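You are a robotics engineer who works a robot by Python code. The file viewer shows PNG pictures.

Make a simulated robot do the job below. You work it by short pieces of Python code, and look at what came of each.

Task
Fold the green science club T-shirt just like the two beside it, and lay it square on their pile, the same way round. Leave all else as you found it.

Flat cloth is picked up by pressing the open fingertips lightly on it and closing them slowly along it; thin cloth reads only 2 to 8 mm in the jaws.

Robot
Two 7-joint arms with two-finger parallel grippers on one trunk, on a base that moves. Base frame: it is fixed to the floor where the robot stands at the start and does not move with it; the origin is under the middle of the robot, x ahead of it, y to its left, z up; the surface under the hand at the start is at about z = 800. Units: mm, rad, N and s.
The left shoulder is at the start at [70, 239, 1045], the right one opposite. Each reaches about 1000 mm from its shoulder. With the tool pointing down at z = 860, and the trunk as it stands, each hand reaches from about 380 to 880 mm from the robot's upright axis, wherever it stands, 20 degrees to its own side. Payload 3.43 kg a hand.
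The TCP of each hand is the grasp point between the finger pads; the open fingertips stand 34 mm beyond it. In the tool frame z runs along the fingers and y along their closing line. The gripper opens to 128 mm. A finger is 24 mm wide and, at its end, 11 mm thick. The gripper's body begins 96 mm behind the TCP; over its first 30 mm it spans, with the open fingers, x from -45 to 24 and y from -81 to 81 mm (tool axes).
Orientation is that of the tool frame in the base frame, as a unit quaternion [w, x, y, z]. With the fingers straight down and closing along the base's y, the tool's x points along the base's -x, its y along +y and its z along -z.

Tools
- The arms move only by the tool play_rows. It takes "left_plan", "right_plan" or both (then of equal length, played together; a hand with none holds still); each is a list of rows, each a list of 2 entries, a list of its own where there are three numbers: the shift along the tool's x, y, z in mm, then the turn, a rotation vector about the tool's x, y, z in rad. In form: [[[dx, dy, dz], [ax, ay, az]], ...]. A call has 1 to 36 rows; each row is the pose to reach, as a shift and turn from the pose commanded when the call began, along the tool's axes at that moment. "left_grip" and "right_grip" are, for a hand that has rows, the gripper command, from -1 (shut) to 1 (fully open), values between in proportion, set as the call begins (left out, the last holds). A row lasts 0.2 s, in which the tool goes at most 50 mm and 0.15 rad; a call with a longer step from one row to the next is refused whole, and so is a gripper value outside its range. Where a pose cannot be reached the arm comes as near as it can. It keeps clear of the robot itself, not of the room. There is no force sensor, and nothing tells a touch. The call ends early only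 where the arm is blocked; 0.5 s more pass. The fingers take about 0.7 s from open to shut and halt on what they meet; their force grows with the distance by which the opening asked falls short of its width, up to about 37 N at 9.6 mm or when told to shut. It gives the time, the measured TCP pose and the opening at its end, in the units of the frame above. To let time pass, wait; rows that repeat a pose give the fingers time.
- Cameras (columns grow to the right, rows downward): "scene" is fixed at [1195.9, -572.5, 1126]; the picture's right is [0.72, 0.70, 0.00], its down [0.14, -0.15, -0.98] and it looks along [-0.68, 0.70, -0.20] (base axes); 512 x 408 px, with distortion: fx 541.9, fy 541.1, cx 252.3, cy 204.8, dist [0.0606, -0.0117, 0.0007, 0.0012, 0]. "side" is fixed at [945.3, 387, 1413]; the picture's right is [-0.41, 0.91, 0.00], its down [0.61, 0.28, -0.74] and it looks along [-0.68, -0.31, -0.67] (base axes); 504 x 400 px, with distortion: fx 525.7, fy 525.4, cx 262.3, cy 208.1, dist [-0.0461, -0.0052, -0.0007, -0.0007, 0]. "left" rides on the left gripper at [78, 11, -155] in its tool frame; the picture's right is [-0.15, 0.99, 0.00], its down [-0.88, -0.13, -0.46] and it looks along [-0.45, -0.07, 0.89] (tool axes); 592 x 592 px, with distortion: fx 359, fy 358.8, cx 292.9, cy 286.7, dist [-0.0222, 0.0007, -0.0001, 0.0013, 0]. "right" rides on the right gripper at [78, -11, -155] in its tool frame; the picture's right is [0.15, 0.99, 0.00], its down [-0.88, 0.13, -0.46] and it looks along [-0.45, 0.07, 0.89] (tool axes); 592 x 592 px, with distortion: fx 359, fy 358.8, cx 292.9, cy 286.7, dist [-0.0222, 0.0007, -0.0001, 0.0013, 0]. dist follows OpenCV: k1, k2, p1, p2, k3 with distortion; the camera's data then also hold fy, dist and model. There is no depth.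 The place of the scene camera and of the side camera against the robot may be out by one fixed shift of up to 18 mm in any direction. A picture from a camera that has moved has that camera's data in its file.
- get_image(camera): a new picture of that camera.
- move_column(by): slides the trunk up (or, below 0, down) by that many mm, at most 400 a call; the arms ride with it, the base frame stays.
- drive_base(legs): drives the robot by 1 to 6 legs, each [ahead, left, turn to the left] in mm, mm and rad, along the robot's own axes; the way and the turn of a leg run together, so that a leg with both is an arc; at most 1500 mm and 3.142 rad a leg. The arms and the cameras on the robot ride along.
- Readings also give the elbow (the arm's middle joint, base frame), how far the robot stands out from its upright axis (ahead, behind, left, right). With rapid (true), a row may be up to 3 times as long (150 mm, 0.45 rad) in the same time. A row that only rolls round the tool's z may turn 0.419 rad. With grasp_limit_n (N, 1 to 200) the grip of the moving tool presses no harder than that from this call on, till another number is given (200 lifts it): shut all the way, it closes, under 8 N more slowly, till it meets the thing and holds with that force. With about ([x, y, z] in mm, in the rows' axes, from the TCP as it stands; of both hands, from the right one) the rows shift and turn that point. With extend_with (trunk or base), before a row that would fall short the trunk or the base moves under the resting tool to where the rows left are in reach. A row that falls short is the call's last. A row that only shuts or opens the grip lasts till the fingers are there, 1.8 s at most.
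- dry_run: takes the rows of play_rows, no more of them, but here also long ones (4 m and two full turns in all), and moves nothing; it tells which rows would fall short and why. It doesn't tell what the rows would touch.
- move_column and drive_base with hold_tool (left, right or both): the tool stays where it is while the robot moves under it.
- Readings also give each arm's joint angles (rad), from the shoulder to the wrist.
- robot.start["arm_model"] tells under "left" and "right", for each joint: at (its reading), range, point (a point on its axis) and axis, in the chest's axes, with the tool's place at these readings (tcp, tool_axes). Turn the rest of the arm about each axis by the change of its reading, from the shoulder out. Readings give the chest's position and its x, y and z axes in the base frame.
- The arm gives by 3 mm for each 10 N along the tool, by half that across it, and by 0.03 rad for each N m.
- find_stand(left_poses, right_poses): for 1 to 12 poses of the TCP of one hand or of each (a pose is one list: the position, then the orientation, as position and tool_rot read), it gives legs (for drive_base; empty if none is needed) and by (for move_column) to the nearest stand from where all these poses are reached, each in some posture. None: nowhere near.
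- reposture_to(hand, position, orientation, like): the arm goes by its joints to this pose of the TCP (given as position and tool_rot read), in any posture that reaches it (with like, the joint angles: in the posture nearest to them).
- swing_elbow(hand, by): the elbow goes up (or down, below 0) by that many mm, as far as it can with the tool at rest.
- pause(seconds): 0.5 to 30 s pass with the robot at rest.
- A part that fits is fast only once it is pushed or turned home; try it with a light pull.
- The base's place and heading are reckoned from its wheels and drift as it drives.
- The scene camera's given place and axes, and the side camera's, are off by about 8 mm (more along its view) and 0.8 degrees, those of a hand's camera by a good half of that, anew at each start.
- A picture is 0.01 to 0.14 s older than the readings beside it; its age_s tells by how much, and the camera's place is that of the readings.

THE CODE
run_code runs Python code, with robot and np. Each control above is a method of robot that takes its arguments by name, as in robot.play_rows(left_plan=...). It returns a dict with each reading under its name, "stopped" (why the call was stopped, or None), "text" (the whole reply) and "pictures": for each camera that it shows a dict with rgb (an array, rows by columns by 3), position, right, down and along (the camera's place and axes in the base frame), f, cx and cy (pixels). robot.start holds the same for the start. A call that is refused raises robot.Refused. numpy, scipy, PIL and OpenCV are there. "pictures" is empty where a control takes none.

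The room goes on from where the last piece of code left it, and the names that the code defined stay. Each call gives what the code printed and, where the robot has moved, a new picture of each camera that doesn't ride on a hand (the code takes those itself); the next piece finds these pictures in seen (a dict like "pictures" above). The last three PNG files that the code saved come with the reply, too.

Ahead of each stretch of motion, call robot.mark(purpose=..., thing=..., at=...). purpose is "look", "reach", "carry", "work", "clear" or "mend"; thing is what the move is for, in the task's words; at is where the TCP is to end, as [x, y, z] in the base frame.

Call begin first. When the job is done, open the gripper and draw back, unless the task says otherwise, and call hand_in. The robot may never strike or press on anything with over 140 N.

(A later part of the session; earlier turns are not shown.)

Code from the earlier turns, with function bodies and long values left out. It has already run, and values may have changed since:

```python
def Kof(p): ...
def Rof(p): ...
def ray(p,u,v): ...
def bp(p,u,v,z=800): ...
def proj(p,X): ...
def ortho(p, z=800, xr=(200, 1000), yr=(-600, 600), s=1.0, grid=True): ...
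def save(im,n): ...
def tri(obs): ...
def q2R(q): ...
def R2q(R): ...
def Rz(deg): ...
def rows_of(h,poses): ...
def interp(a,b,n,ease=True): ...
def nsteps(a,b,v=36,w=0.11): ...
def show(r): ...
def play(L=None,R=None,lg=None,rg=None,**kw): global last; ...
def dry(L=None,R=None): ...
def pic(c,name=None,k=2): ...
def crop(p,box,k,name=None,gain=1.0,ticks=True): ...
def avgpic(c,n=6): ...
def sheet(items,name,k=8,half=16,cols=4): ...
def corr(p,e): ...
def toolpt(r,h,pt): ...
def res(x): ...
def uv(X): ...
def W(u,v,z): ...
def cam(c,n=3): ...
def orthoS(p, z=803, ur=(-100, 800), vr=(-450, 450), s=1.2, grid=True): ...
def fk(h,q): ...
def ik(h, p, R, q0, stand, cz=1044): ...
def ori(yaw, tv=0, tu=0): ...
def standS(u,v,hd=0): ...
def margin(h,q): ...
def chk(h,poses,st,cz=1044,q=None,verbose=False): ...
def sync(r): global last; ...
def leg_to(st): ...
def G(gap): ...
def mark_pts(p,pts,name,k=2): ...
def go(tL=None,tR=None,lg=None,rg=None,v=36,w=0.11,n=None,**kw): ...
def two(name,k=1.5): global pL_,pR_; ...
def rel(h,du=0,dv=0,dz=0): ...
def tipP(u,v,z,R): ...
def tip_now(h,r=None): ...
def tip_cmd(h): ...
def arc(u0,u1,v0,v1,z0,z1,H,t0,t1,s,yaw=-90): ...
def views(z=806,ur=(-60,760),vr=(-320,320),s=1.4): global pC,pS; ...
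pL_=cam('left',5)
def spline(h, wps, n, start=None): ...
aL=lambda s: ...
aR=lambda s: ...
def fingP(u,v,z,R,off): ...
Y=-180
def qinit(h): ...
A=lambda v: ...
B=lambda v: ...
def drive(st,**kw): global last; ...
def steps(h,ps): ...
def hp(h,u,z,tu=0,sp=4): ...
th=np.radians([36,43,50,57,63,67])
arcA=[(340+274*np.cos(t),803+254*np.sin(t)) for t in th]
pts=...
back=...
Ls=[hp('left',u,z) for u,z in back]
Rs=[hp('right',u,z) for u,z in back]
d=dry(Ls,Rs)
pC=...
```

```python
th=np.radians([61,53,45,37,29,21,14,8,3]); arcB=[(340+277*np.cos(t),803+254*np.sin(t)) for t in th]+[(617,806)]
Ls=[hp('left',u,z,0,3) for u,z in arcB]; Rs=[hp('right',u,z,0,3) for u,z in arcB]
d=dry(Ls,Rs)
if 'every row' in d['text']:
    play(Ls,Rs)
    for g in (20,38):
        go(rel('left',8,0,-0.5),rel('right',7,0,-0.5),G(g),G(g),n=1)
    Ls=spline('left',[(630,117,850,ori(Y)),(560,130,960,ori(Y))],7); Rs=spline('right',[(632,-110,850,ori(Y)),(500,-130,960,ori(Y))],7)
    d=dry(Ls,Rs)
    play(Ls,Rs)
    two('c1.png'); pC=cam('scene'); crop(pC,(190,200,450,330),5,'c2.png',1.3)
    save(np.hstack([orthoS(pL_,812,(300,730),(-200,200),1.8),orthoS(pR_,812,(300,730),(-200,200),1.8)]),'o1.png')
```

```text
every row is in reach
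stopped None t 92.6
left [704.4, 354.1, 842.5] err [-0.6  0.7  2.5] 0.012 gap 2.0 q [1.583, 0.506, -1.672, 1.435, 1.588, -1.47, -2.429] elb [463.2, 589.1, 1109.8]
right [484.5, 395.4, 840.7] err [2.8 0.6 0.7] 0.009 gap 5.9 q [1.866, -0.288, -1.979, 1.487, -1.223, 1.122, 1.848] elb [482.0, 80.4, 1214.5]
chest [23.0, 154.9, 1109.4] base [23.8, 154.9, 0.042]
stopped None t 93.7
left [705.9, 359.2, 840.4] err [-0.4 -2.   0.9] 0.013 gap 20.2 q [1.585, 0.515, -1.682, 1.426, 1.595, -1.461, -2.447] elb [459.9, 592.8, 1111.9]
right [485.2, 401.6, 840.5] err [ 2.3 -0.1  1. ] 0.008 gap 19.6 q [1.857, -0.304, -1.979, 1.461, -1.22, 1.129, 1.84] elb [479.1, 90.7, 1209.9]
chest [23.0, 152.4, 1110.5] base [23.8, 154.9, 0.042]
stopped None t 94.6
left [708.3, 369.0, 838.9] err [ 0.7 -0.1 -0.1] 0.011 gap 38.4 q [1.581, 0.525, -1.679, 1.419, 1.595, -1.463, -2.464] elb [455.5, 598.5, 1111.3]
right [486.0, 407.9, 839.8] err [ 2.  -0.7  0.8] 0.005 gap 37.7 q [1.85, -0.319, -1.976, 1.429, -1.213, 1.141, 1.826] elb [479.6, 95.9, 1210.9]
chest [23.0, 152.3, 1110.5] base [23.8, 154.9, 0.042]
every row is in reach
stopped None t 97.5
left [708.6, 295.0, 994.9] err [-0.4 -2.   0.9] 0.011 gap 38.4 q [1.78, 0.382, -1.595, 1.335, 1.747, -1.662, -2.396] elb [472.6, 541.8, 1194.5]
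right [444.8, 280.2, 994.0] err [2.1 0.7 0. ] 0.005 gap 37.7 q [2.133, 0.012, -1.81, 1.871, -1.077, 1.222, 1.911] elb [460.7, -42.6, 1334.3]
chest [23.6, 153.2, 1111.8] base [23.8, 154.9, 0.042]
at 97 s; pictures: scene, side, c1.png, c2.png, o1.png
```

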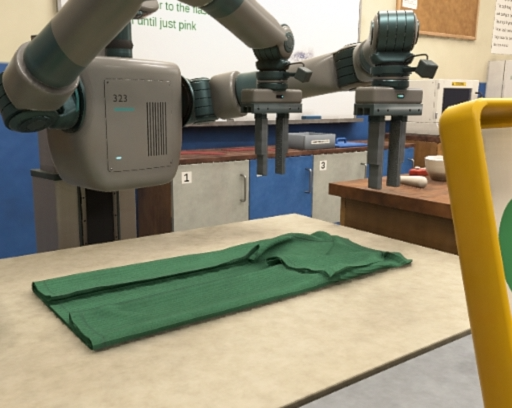

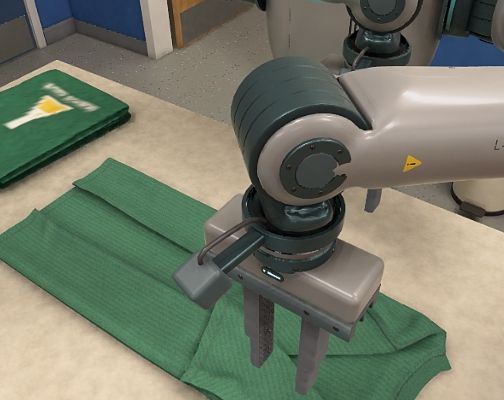

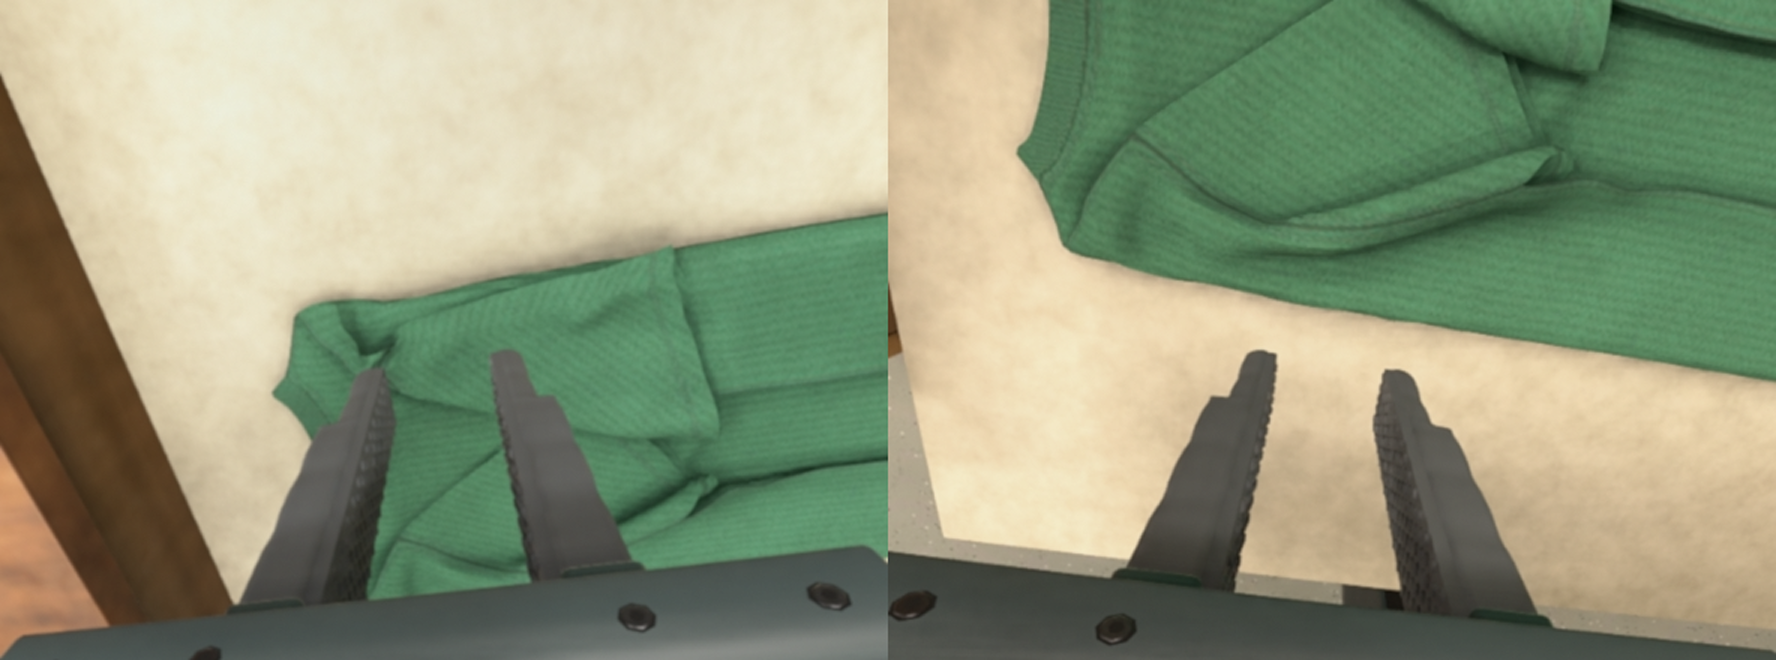

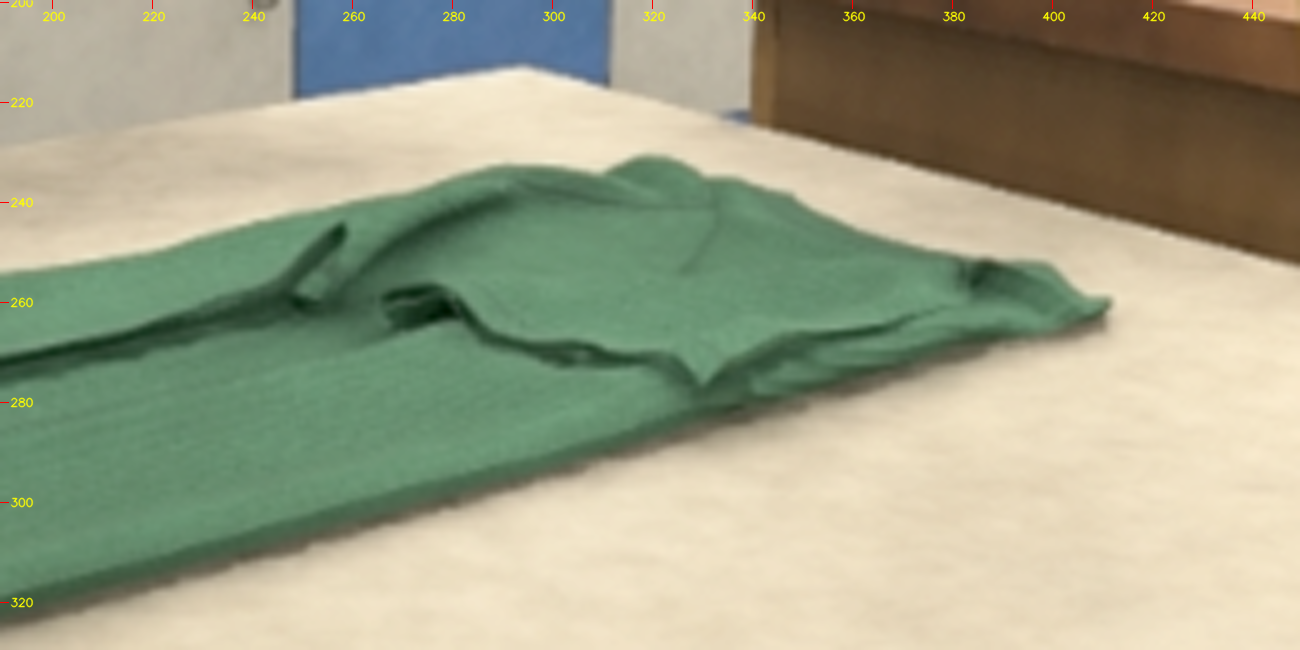

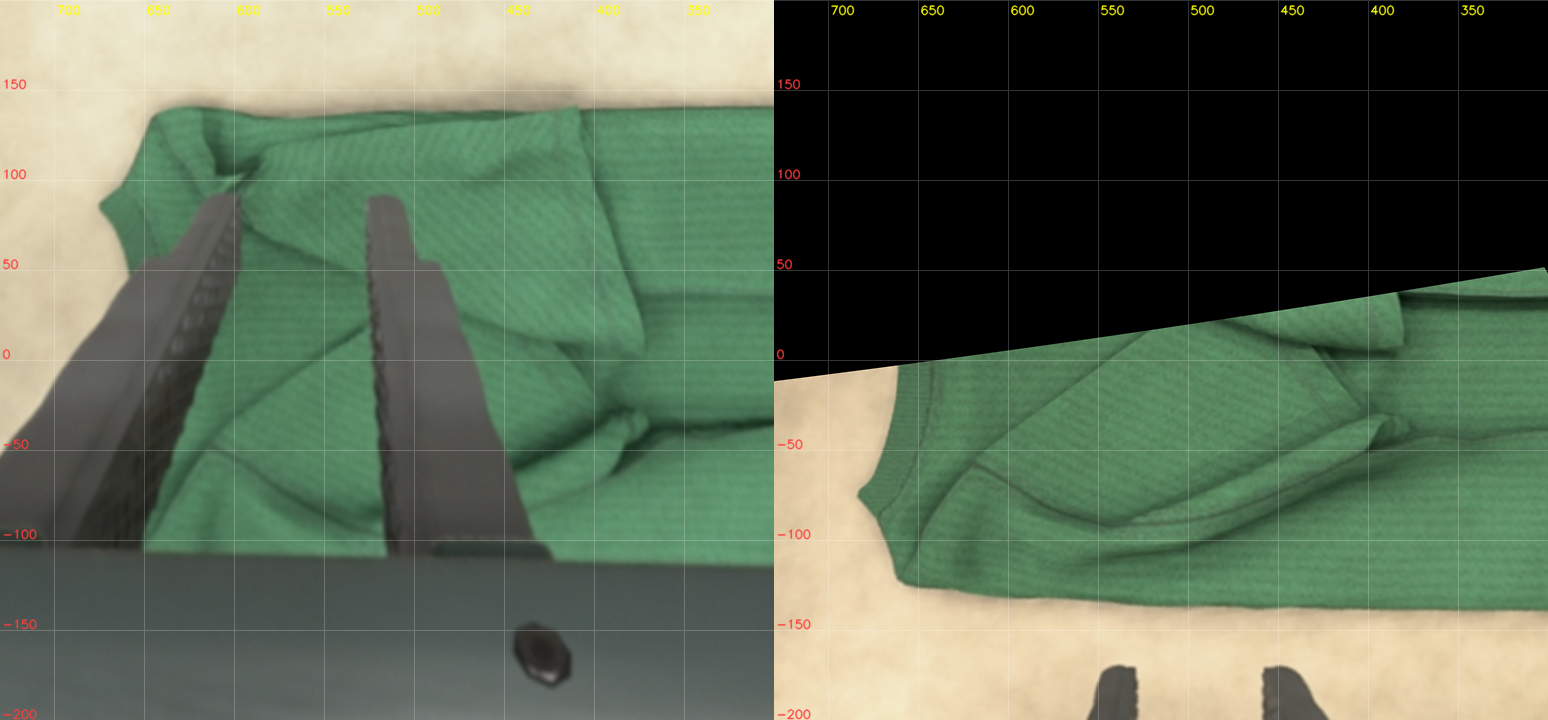

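```python
robot.mark(purpose='mend',thing='far sleeve of the green T-shirt',at=W(402,25,845).tolist())
n=12
Ls=spline('left',[(480,110,945,ori(-150)),(403,27,875,ori(-108))],n)
Rs=spline('right',[(330,-190,950,ori(-150)),(230,-150,930,ori(-115))],n)
print(steps('left',Ls),steps('right',Rs),[round(float(np.linalg.norm(a[0]-b[0]))) for a,b in zip(Ls,Rs)])
d=dry(Ls,Rs)
if 'every row' in d['text']:
    play(Ls,Rs,G(38),G(36))
    two('c1.png'); pS=cam('side'); pC=cam('scene')
    save(np.hstack([orthoS(pL_,815,(300,600),(-150,170),2.4),orthoS(pS,815,(300,600),(-150,170),2.4)]),'o1.png')
    print(tip_now('left'))
```

```text
(np.float64(22.0), 0.128) (np.float64(34.9), 0.118) [281, 296, 310, 321, 328, 327, 320, 309, 296, 281, 267, 254]
right hand would fall short: row 9, 10, 11 (row 9: joint 4 at its end (1 is at the shoulder); short by 16.0 mm and 0.087 rad; the last pose is in reach with the trunk moved by -50.0 mm; with extend_with the robot looks for a place from which the rows are in reach)
at 97 s; pictures: scene, side
```

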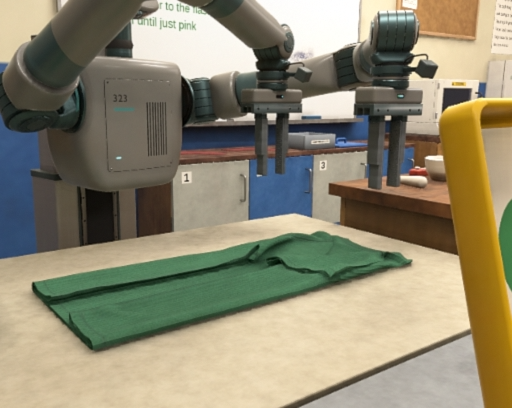

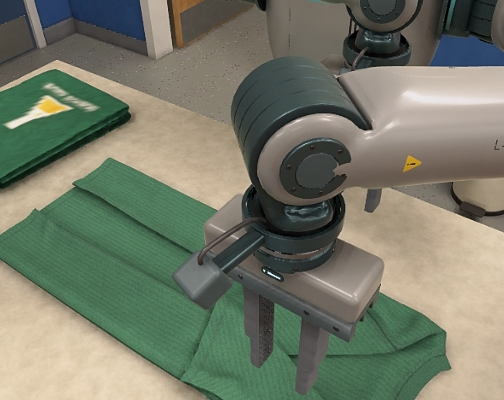

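```python
n=13
Ls=spline('left',[(490,110,945,ori(-150)),(403,27,875,ori(-108))],n)
Rs=spline('right',[(320,-130,950,ori(-150)),(190,-85,930,ori(-110))],n)
print(steps('left',Ls),steps('right',Rs),[round(float(np.linalg.norm(a[0]-b[0]))) for a,b in zip(Ls,Rs)])
d=dry(Ls,Rs)
if 'every row' in d['text']:
    play(Ls,Rs,G(38),G(36))
    two('c1.png'); pS=cam('side'); pC=cam('scene')
    save(np.hstack([orthoS(pL_,815,(300,600),(-150,170),2.4),orthoS(pS,815,(300,600),(-150,170),2.4)]),'o1.png')
    print(tip_now('left'))
```

```text
(np.float64(21.2), 0.119) (np.float64(34.0), 0.117) [270, 274, 279, 284, 288, 291, 290, 285, 278, 269, 261, 253, 247]
every row is in reach
stopped None t 101.4
left [580.4, 158.1, 910.4] err [-1.7 -0.5  1.4] 0.011 gap 38.4 q [1.759, 0.244, -1.719, 1.728, 1.728, -1.443, -0.637] elb [492.8, 483.5, 1184.1]
right [438.1, -32.9, 962.7] err [ 0.8  0.8 -1.3] 0.011 gap 36.2 q [2.023, 0.833, -1.805, 2.403, -1.297, 1.417, 0.508] elb [398.0, -364.9, 1240.4]
chest [23.3, 151.2, 1110.7] base [23.8, 154.9, 0.042]
[402.4  25.5 876.4]
at 101 s; pictures: scene, side, c1.png, o1.png
```

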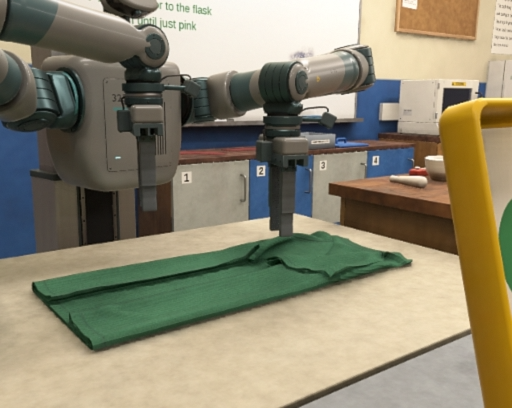

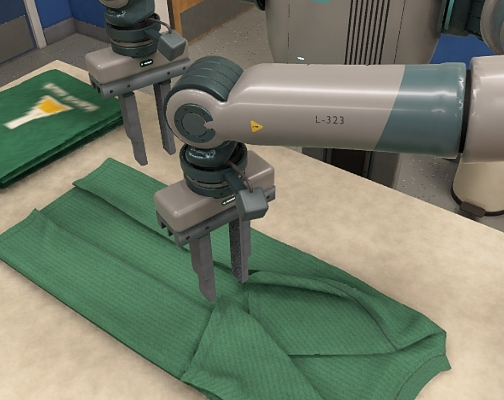

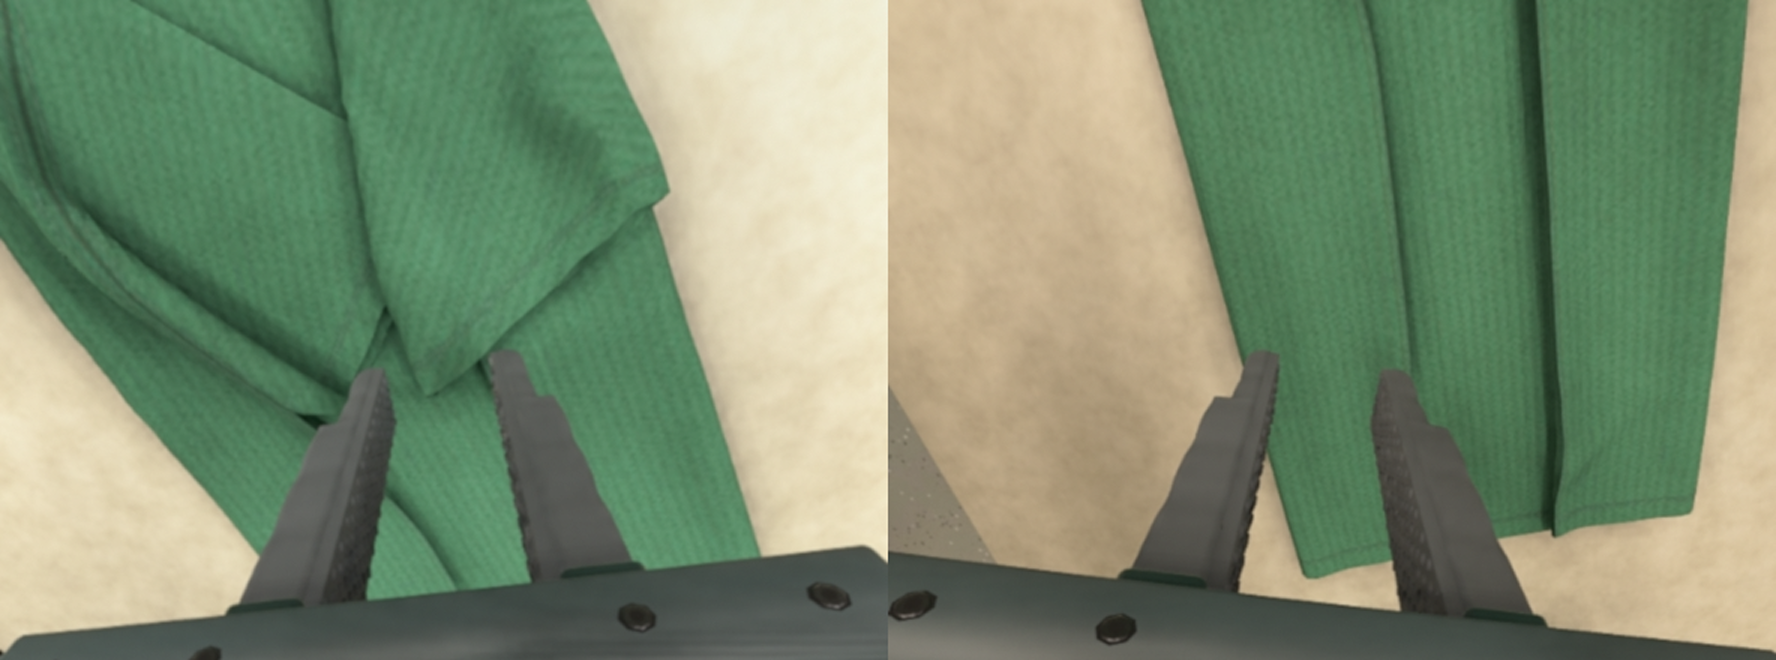

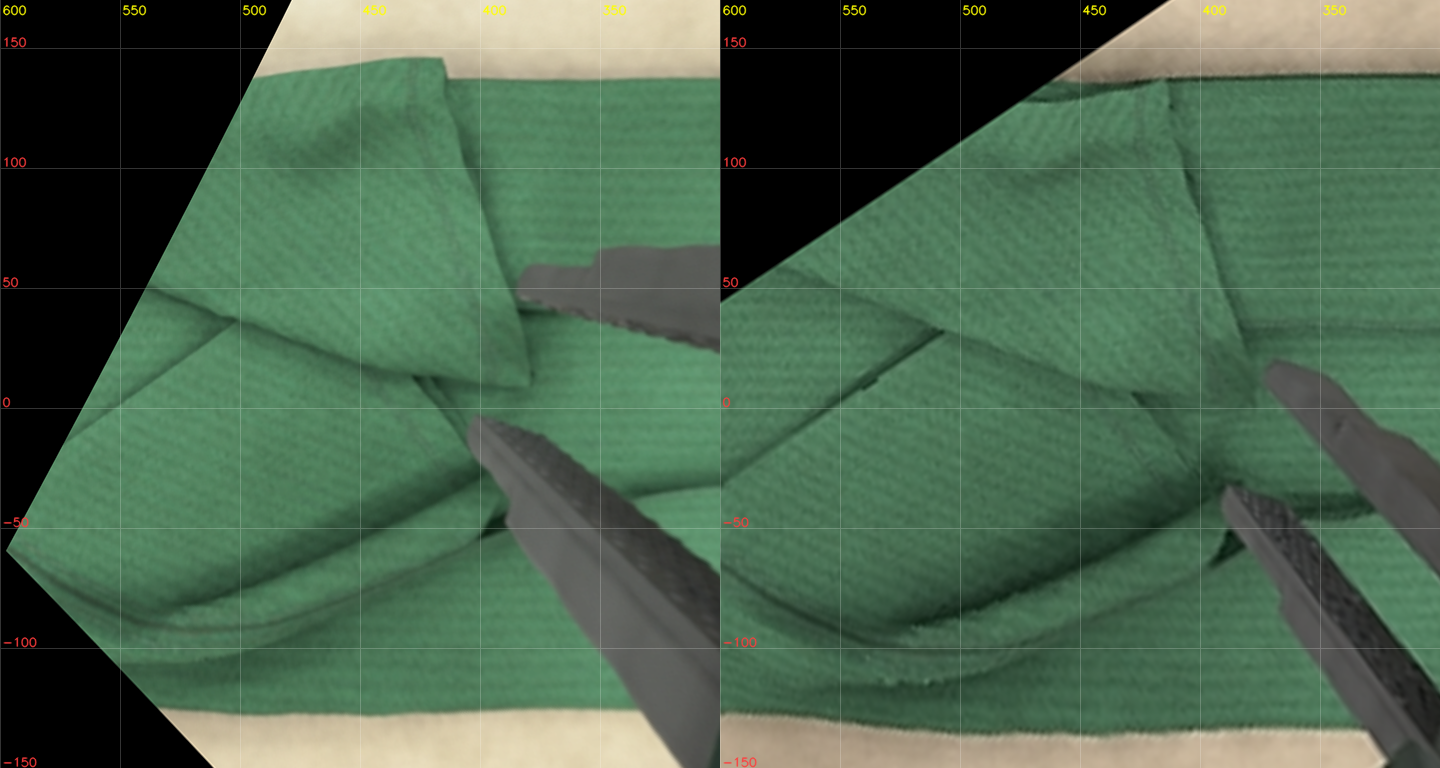

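```python
play(L=spline('left',[(404,23,835,ori(-108)),(404,23,808.5,ori(-108))],5))
two('c0.png')
for g in (24,10): go(rel('left',0,1,0),None,G(g),n=1)
r=go(rel('left',0,0,0),None,-1,n=1)
if r['left_finger_gap']>1:
    play(L=spline('left',[(412,28,835,ori(-110)),(440,50,880,ori(-118))],4))
two('c1.png'); pC=cam('scene'); crop(pC,(190,170,450,330),5,'c2.png',1.3)
```

```text
stopped None t 102.9
left [577.0, 159.5, 843.8] err [-1.3 -0.7  1.3] 0.011 gap 38.4 q [1.674, 0.241, -1.785, 1.744, 1.63, -1.367, -0.613] elb [497.4, 480.3, 1151.1]
right [438.1, -33.1, 962.7] err [ 0.8  0.6 -1.3] 0.011 gap 36.2 q [2.023, 0.833, -1.805, 2.403, -1.297, 1.417, 0.506] elb [395.6, -367.2, 1241.6]
chest [23.3, 151.0, 1110.7] base [23.8, 154.9, 0.042]
stopped None t 103.7
left [578.8, 159.1, 843.6] err [-0.5 -0.9  1.1] 0.011 gap 23.8 q [1.674, 0.239, -1.785, 1.74, 1.632, -1.368, -0.614] elb [498.0, 480.8, 1148.5]
right [438.0, -33.1, 962.6] err [ 0.7  0.6 -1.4] 0.011 gap 36.2 q [2.021, 0.833, -1.805, 2.403, -1.297, 1.417, 0.506] elb [394.2, -367.3, 1240.1]
chest [23.3, 151.1, 1110.7] base [23.8, 154.9, 0.042]
stopped None t 104.9
left [577.8, 160.2, 843.7] err [-2.5  0.3  1.2] 0.013 gap 9.5 q [1.672, 0.243, -1.784, 1.742, 1.625, -1.365, -0.614] elb [497.3, 482.8, 1149.5]
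right [438.0, -33.1, 962.6] err [ 0.7  0.6 -1.4] 0.011 gap 36.2 q [2.021, 0.833, -1.805, 2.403, -1.297, 1.417, 0.506] elb [394.2, -367.3, 1240.1]
chest [23.3, 151.1, 1110.7] base [23.8, 154.9, 0.042]
stopped None t 105.8
left [579.7, 159.2, 844.0] err [-0.6 -0.7  1.5] 0.012 gap 3.7 q [1.672, 0.241, -1.784, 1.738, 1.628, -1.367, -0.616] elb [498.1, 483.8, 1147.3]
right [438.0, -33.1, 962.6] err [ 0.7  0.6 -1.4] 0.011 gap 36.2 q [2.021, 0.833, -1.805, 2.403, -1.297, 1.417, 0.506] elb [395.3, -367.8, 1240.2]
chest [23.2, 151.1, 1110.7] base [23.8, 154.9, 0.042]
stopped None t 107.5
left [609.6, 190.4, 915.0] err [-1.1 -1.   1. ] 0.011 gap 3.7 q [1.758, 0.3, -1.717, 1.674, 1.731, -1.459, -0.922] elb [490.0, 505.1, 1185.0]
right [438.0, -33.0, 962.7] err [ 0.7  0.7 -1.3] 0.011 gap 36.2 q [2.023, 0.833, -1.805, 2.403, -1.297, 1.417, 0.506] elb [395.3, -367.8, 1240.2]
chest [23.3, 151.2, 1110.6] base [23.8, 154.9, 0.042]
at 108 s; pictures: scene, side, c0.png, c1.png, c2.png
```

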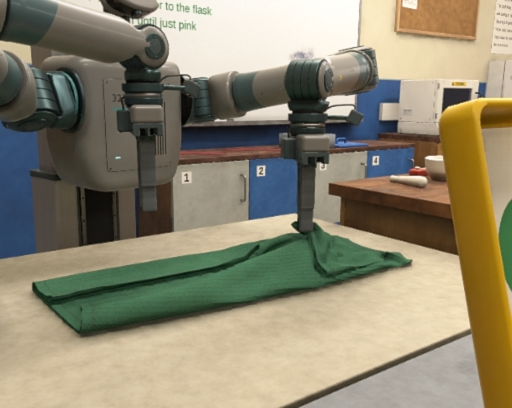

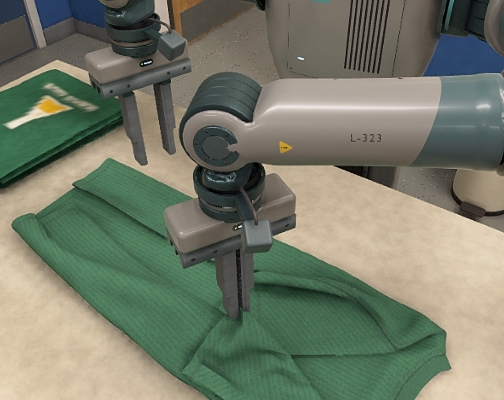

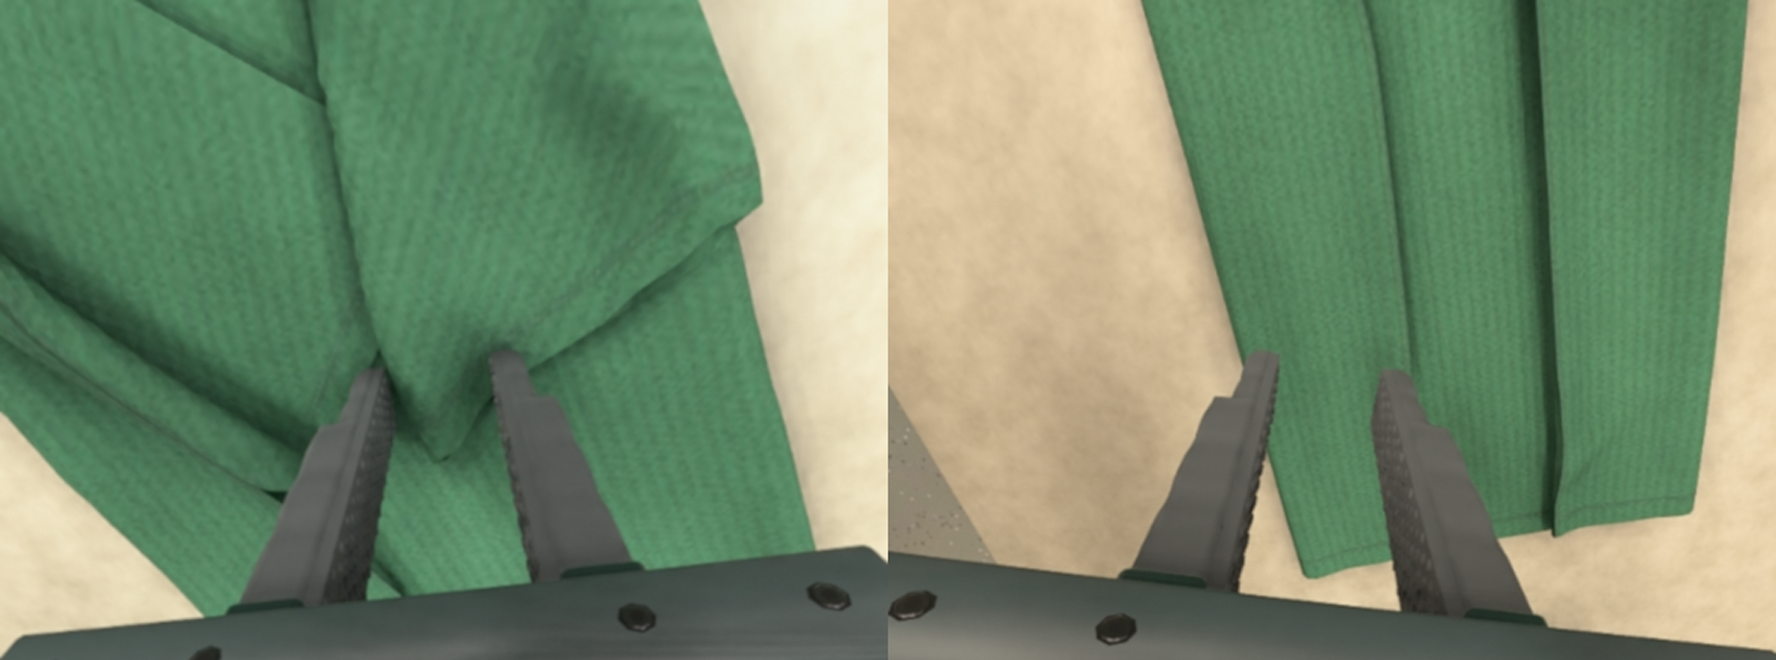

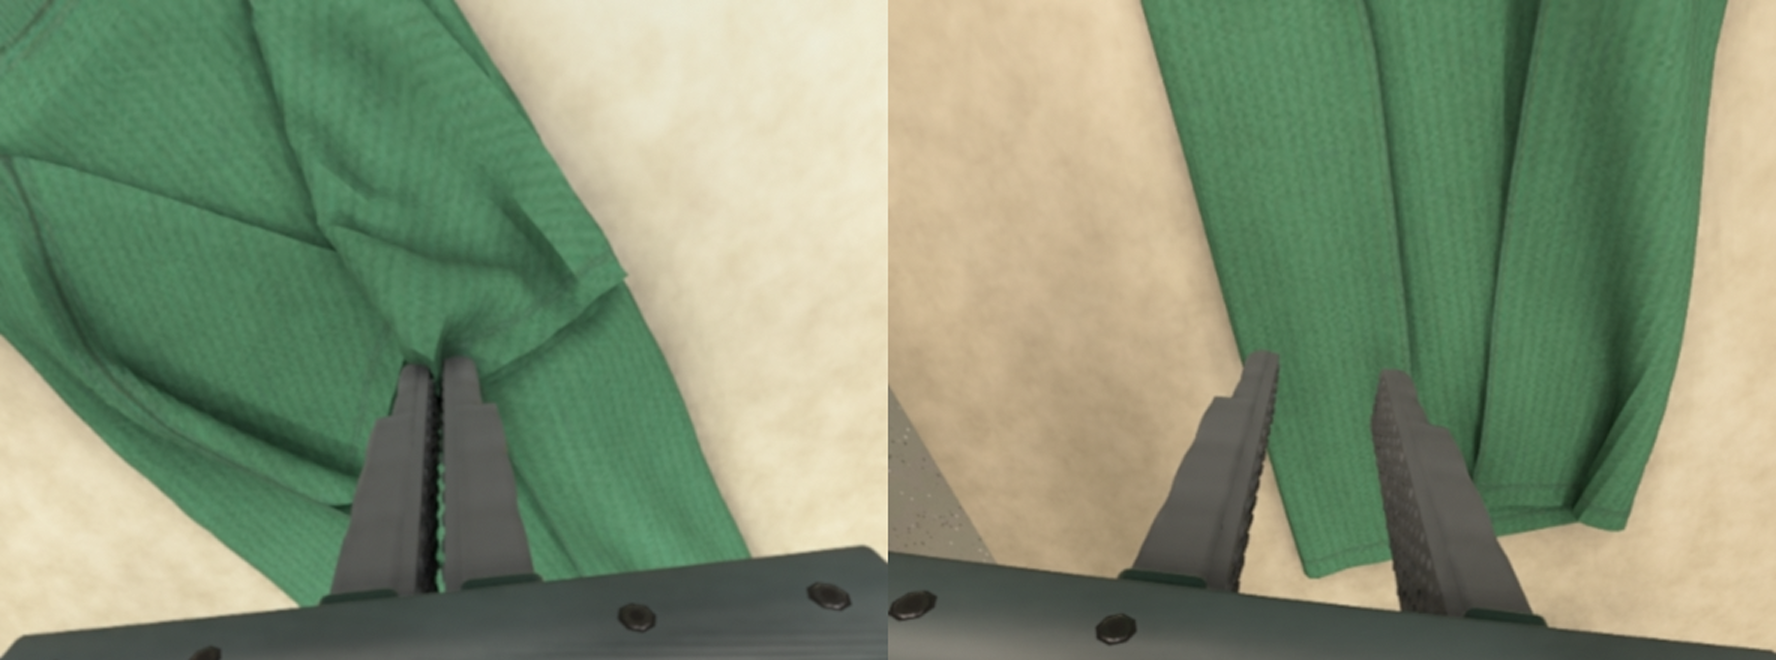

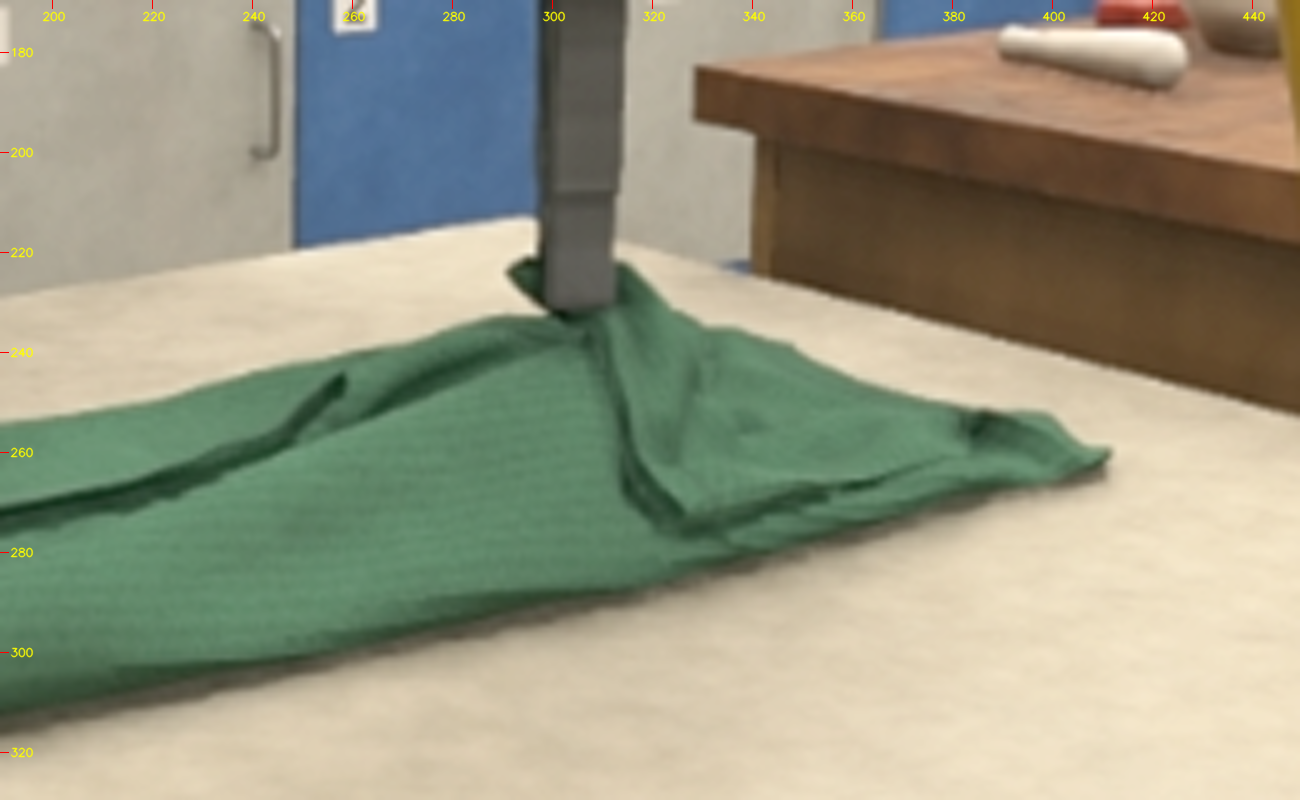

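```python
pS=cam('side'); pR_=cam('right',5)
save(orthoS(pS,810,(-60,720),(-220,220),1.7),'o1.png')
crop(pC,(10,250,250,370),5,'c2.png',1.3)
crop(pR_,(340,100,592,400),4,'c1.png',1.3)
```

```text
at 108 s; pictures: o1.png, c2.png, c1.png
```

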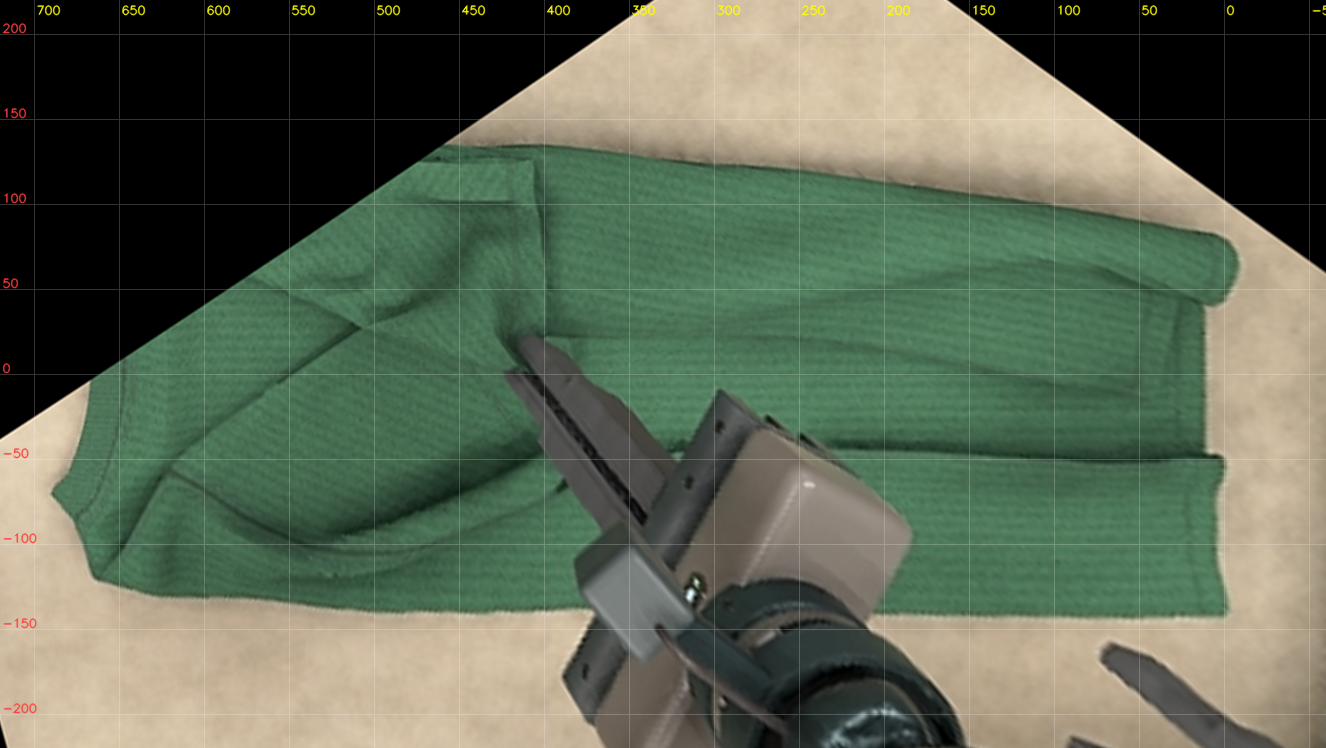

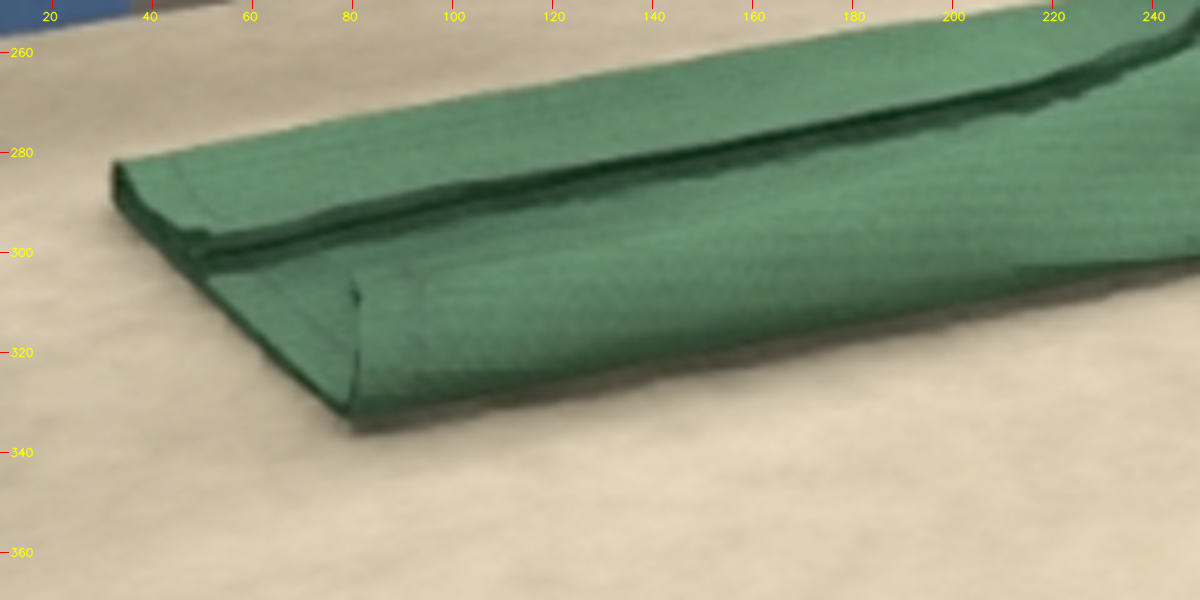

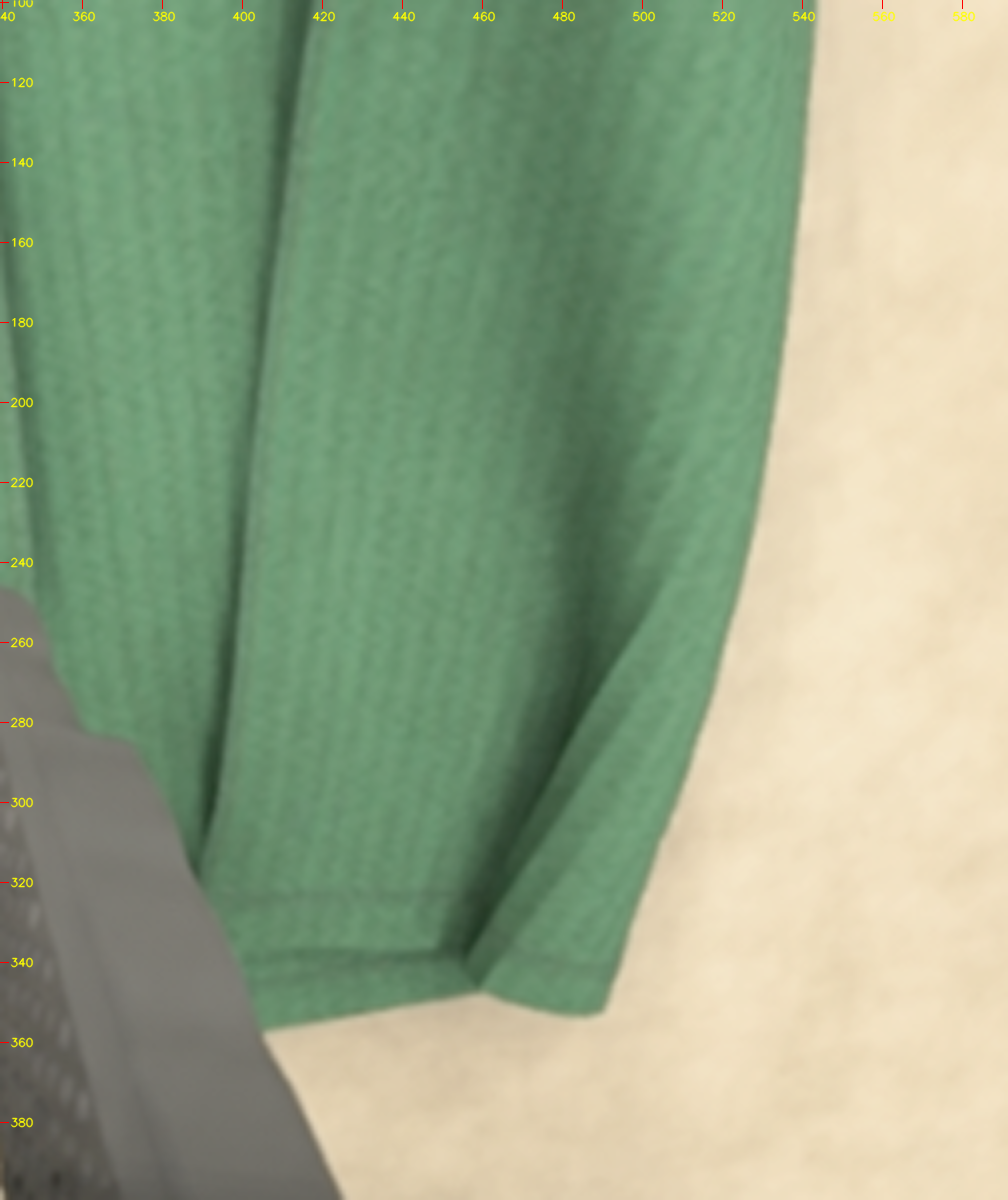

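```python
robot.mark(purpose='mend',thing='far side of the green T-shirt',at=W(400,228,845).tolist())
Ls=spline('left',[(418,95,903,ori(-110,3)),(402,150,905,ori(-102,10)),(396,200,875,ori(-95,16)),(396,228,835,ori(-92,20))],10)
print(steps('left',Ls)); d=dry(Ls)
if 'every row' in d['text']:
    play(Ls)
    two('c1.png'); views(810,(-60,720),(-220,320),1.5); crop(pC,(10,200,470,400),3,'c2.png',1.3)
```

```text
(np.float64(26.9), 0.083)
every row is in reach
stopped None t 110.3
left [766.0, 118.9, 868.9] err [-1.9 -2.3  2. ] 0.017 gap 3.7 q [1.674, 0.084, -1.803, 1.267, 1.429, -1.192, -0.585] elb [506.0, 417.9, 1149.0]
right [438.1, -33.1, 962.7] err [ 0.8  0.6 -1.3] 0.011 gap 36.2 q [2.023, 0.833, -1.805, 2.403, -1.297, 1.417, 0.508] elb [392.2, -367.9, 1238.8]
chest [23.6, 150.8, 1110.7] base [23.8, 154.9, 0.042]
at 111 s; pictures: scene, side, c1.png, o1.png, c2.png
```

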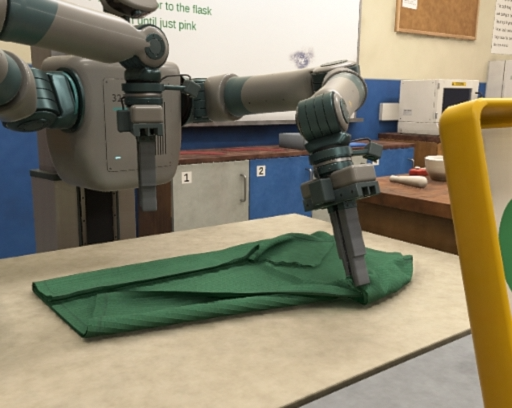

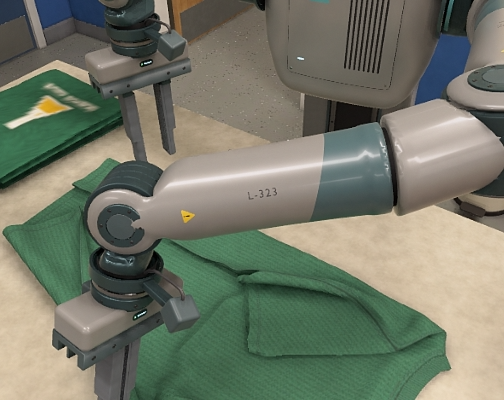

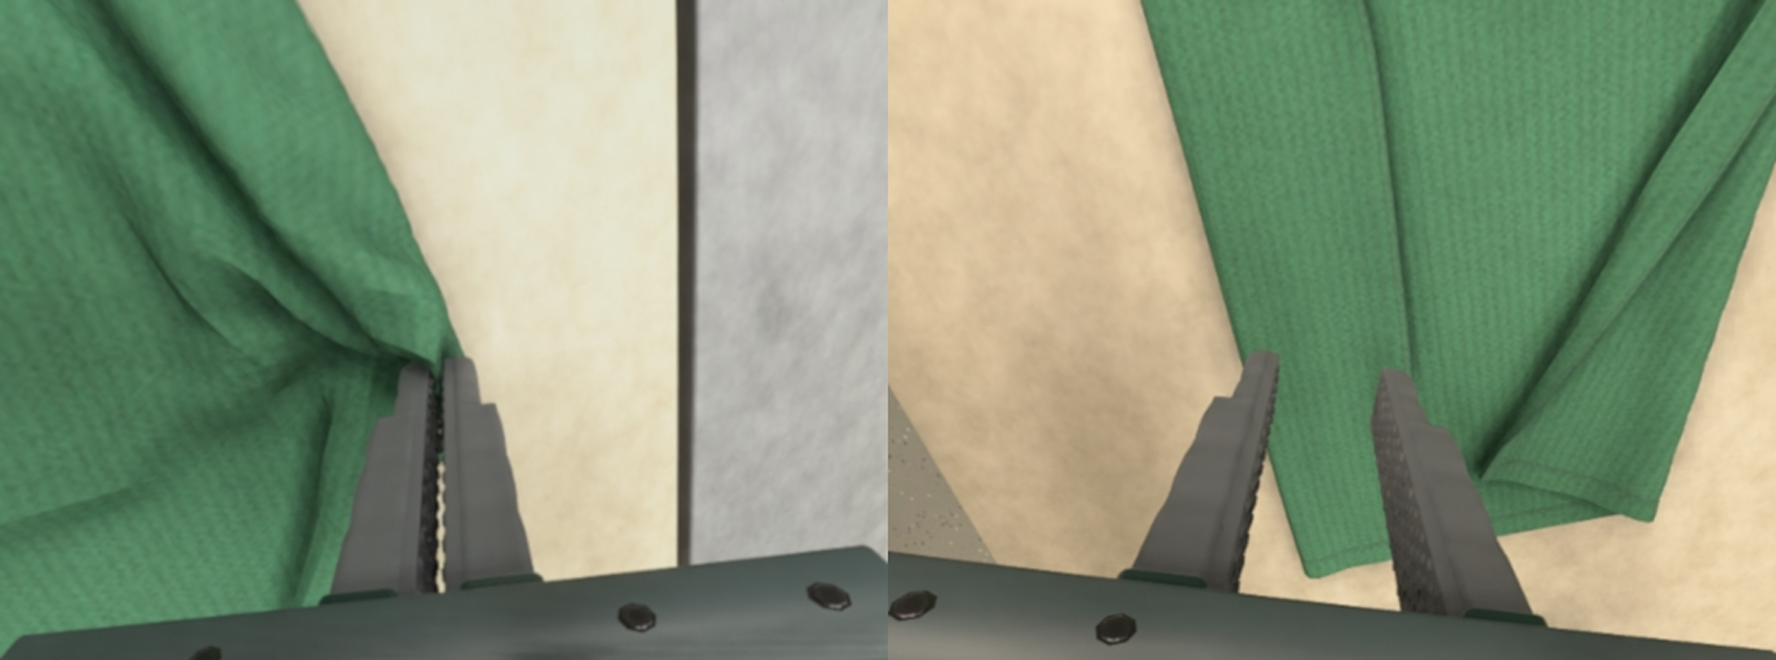

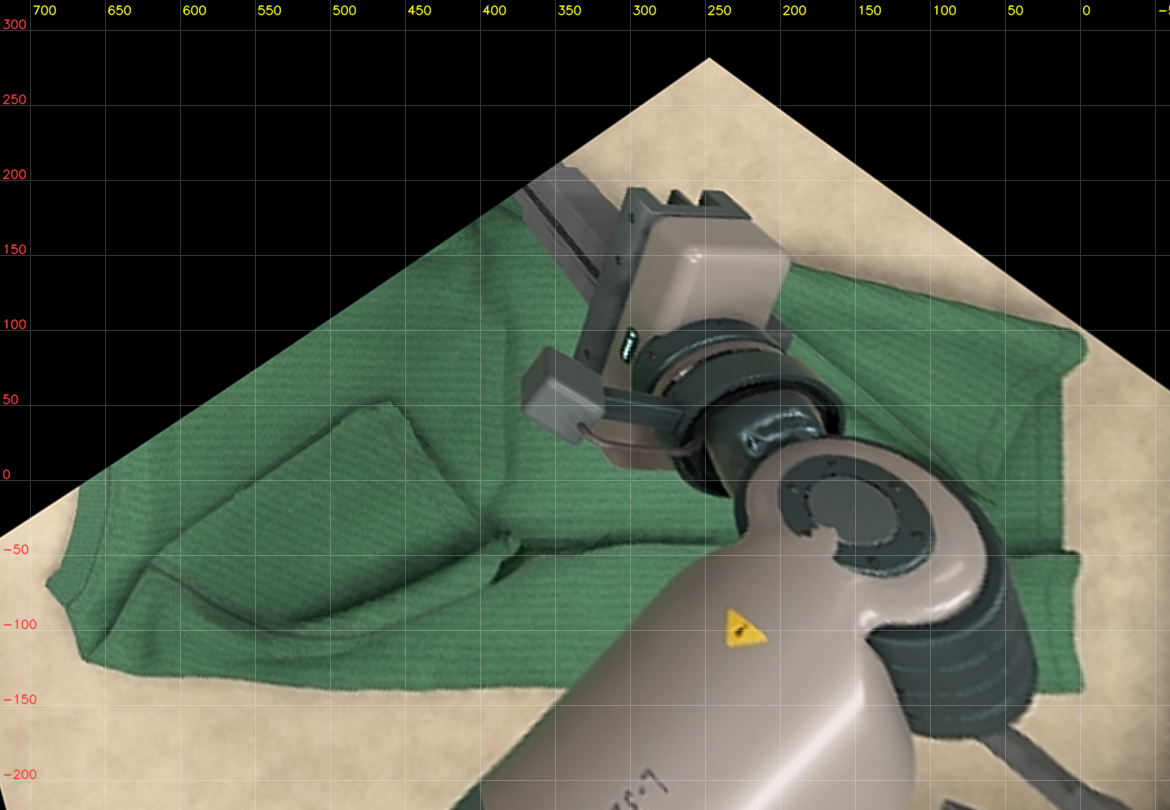

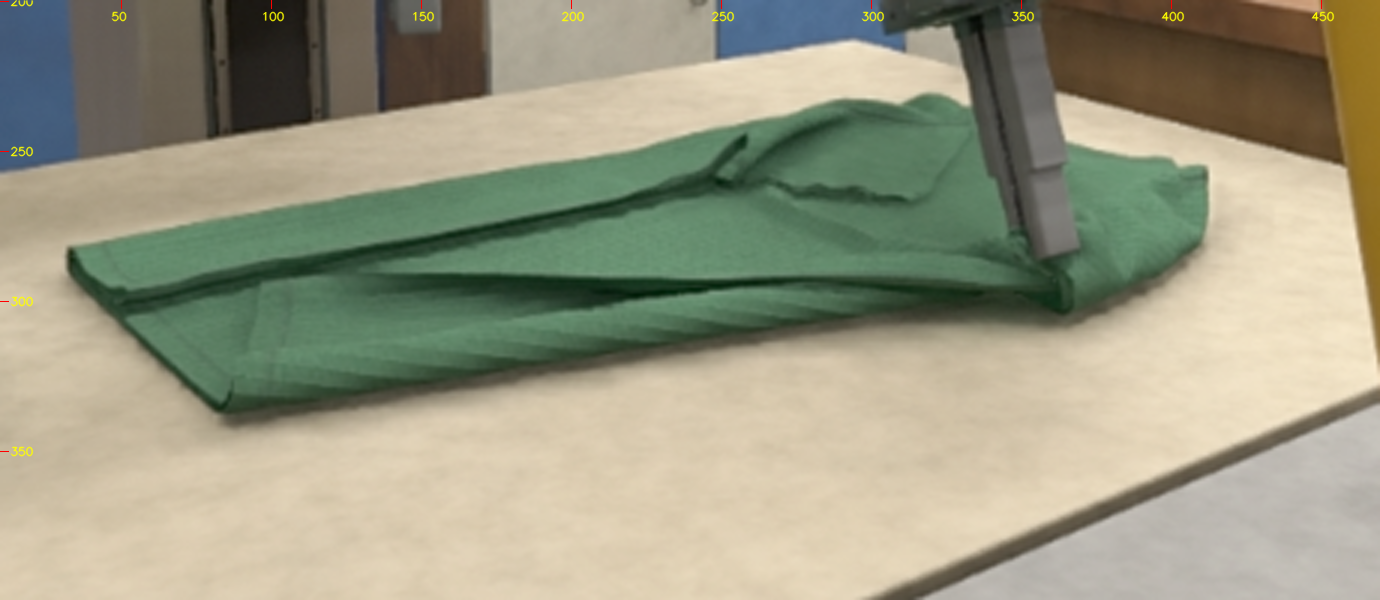

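```python
pR_=cam('right',5)
crop(pR_,(360,150,592,380),4,'c1.png',1.3); crop(pC,(50,270,200,345),8,'c2.png',1.3); crop(pS,(0,170,110,270),9,'c0.png',1.3)
X,e=tri([(pR_,396.5,319),(pC,97,293.5)]); print(uv(X),X[2],e)
X,e=tri([(pR_,510.5,347),(pC,83.5,336.5)]); print(uv(X),X[2],e)
```

```text
[65.954 -9.449] 820.8289586945182 [array([-0.3,  1.1]), array([0.7, 0.3])]
[  1.2   107.171] 811.9047371008173 [array([0., 0.]), array([-0., -0.])]
at 111 s; pictures: c1.png, c2.png, c0.png
```

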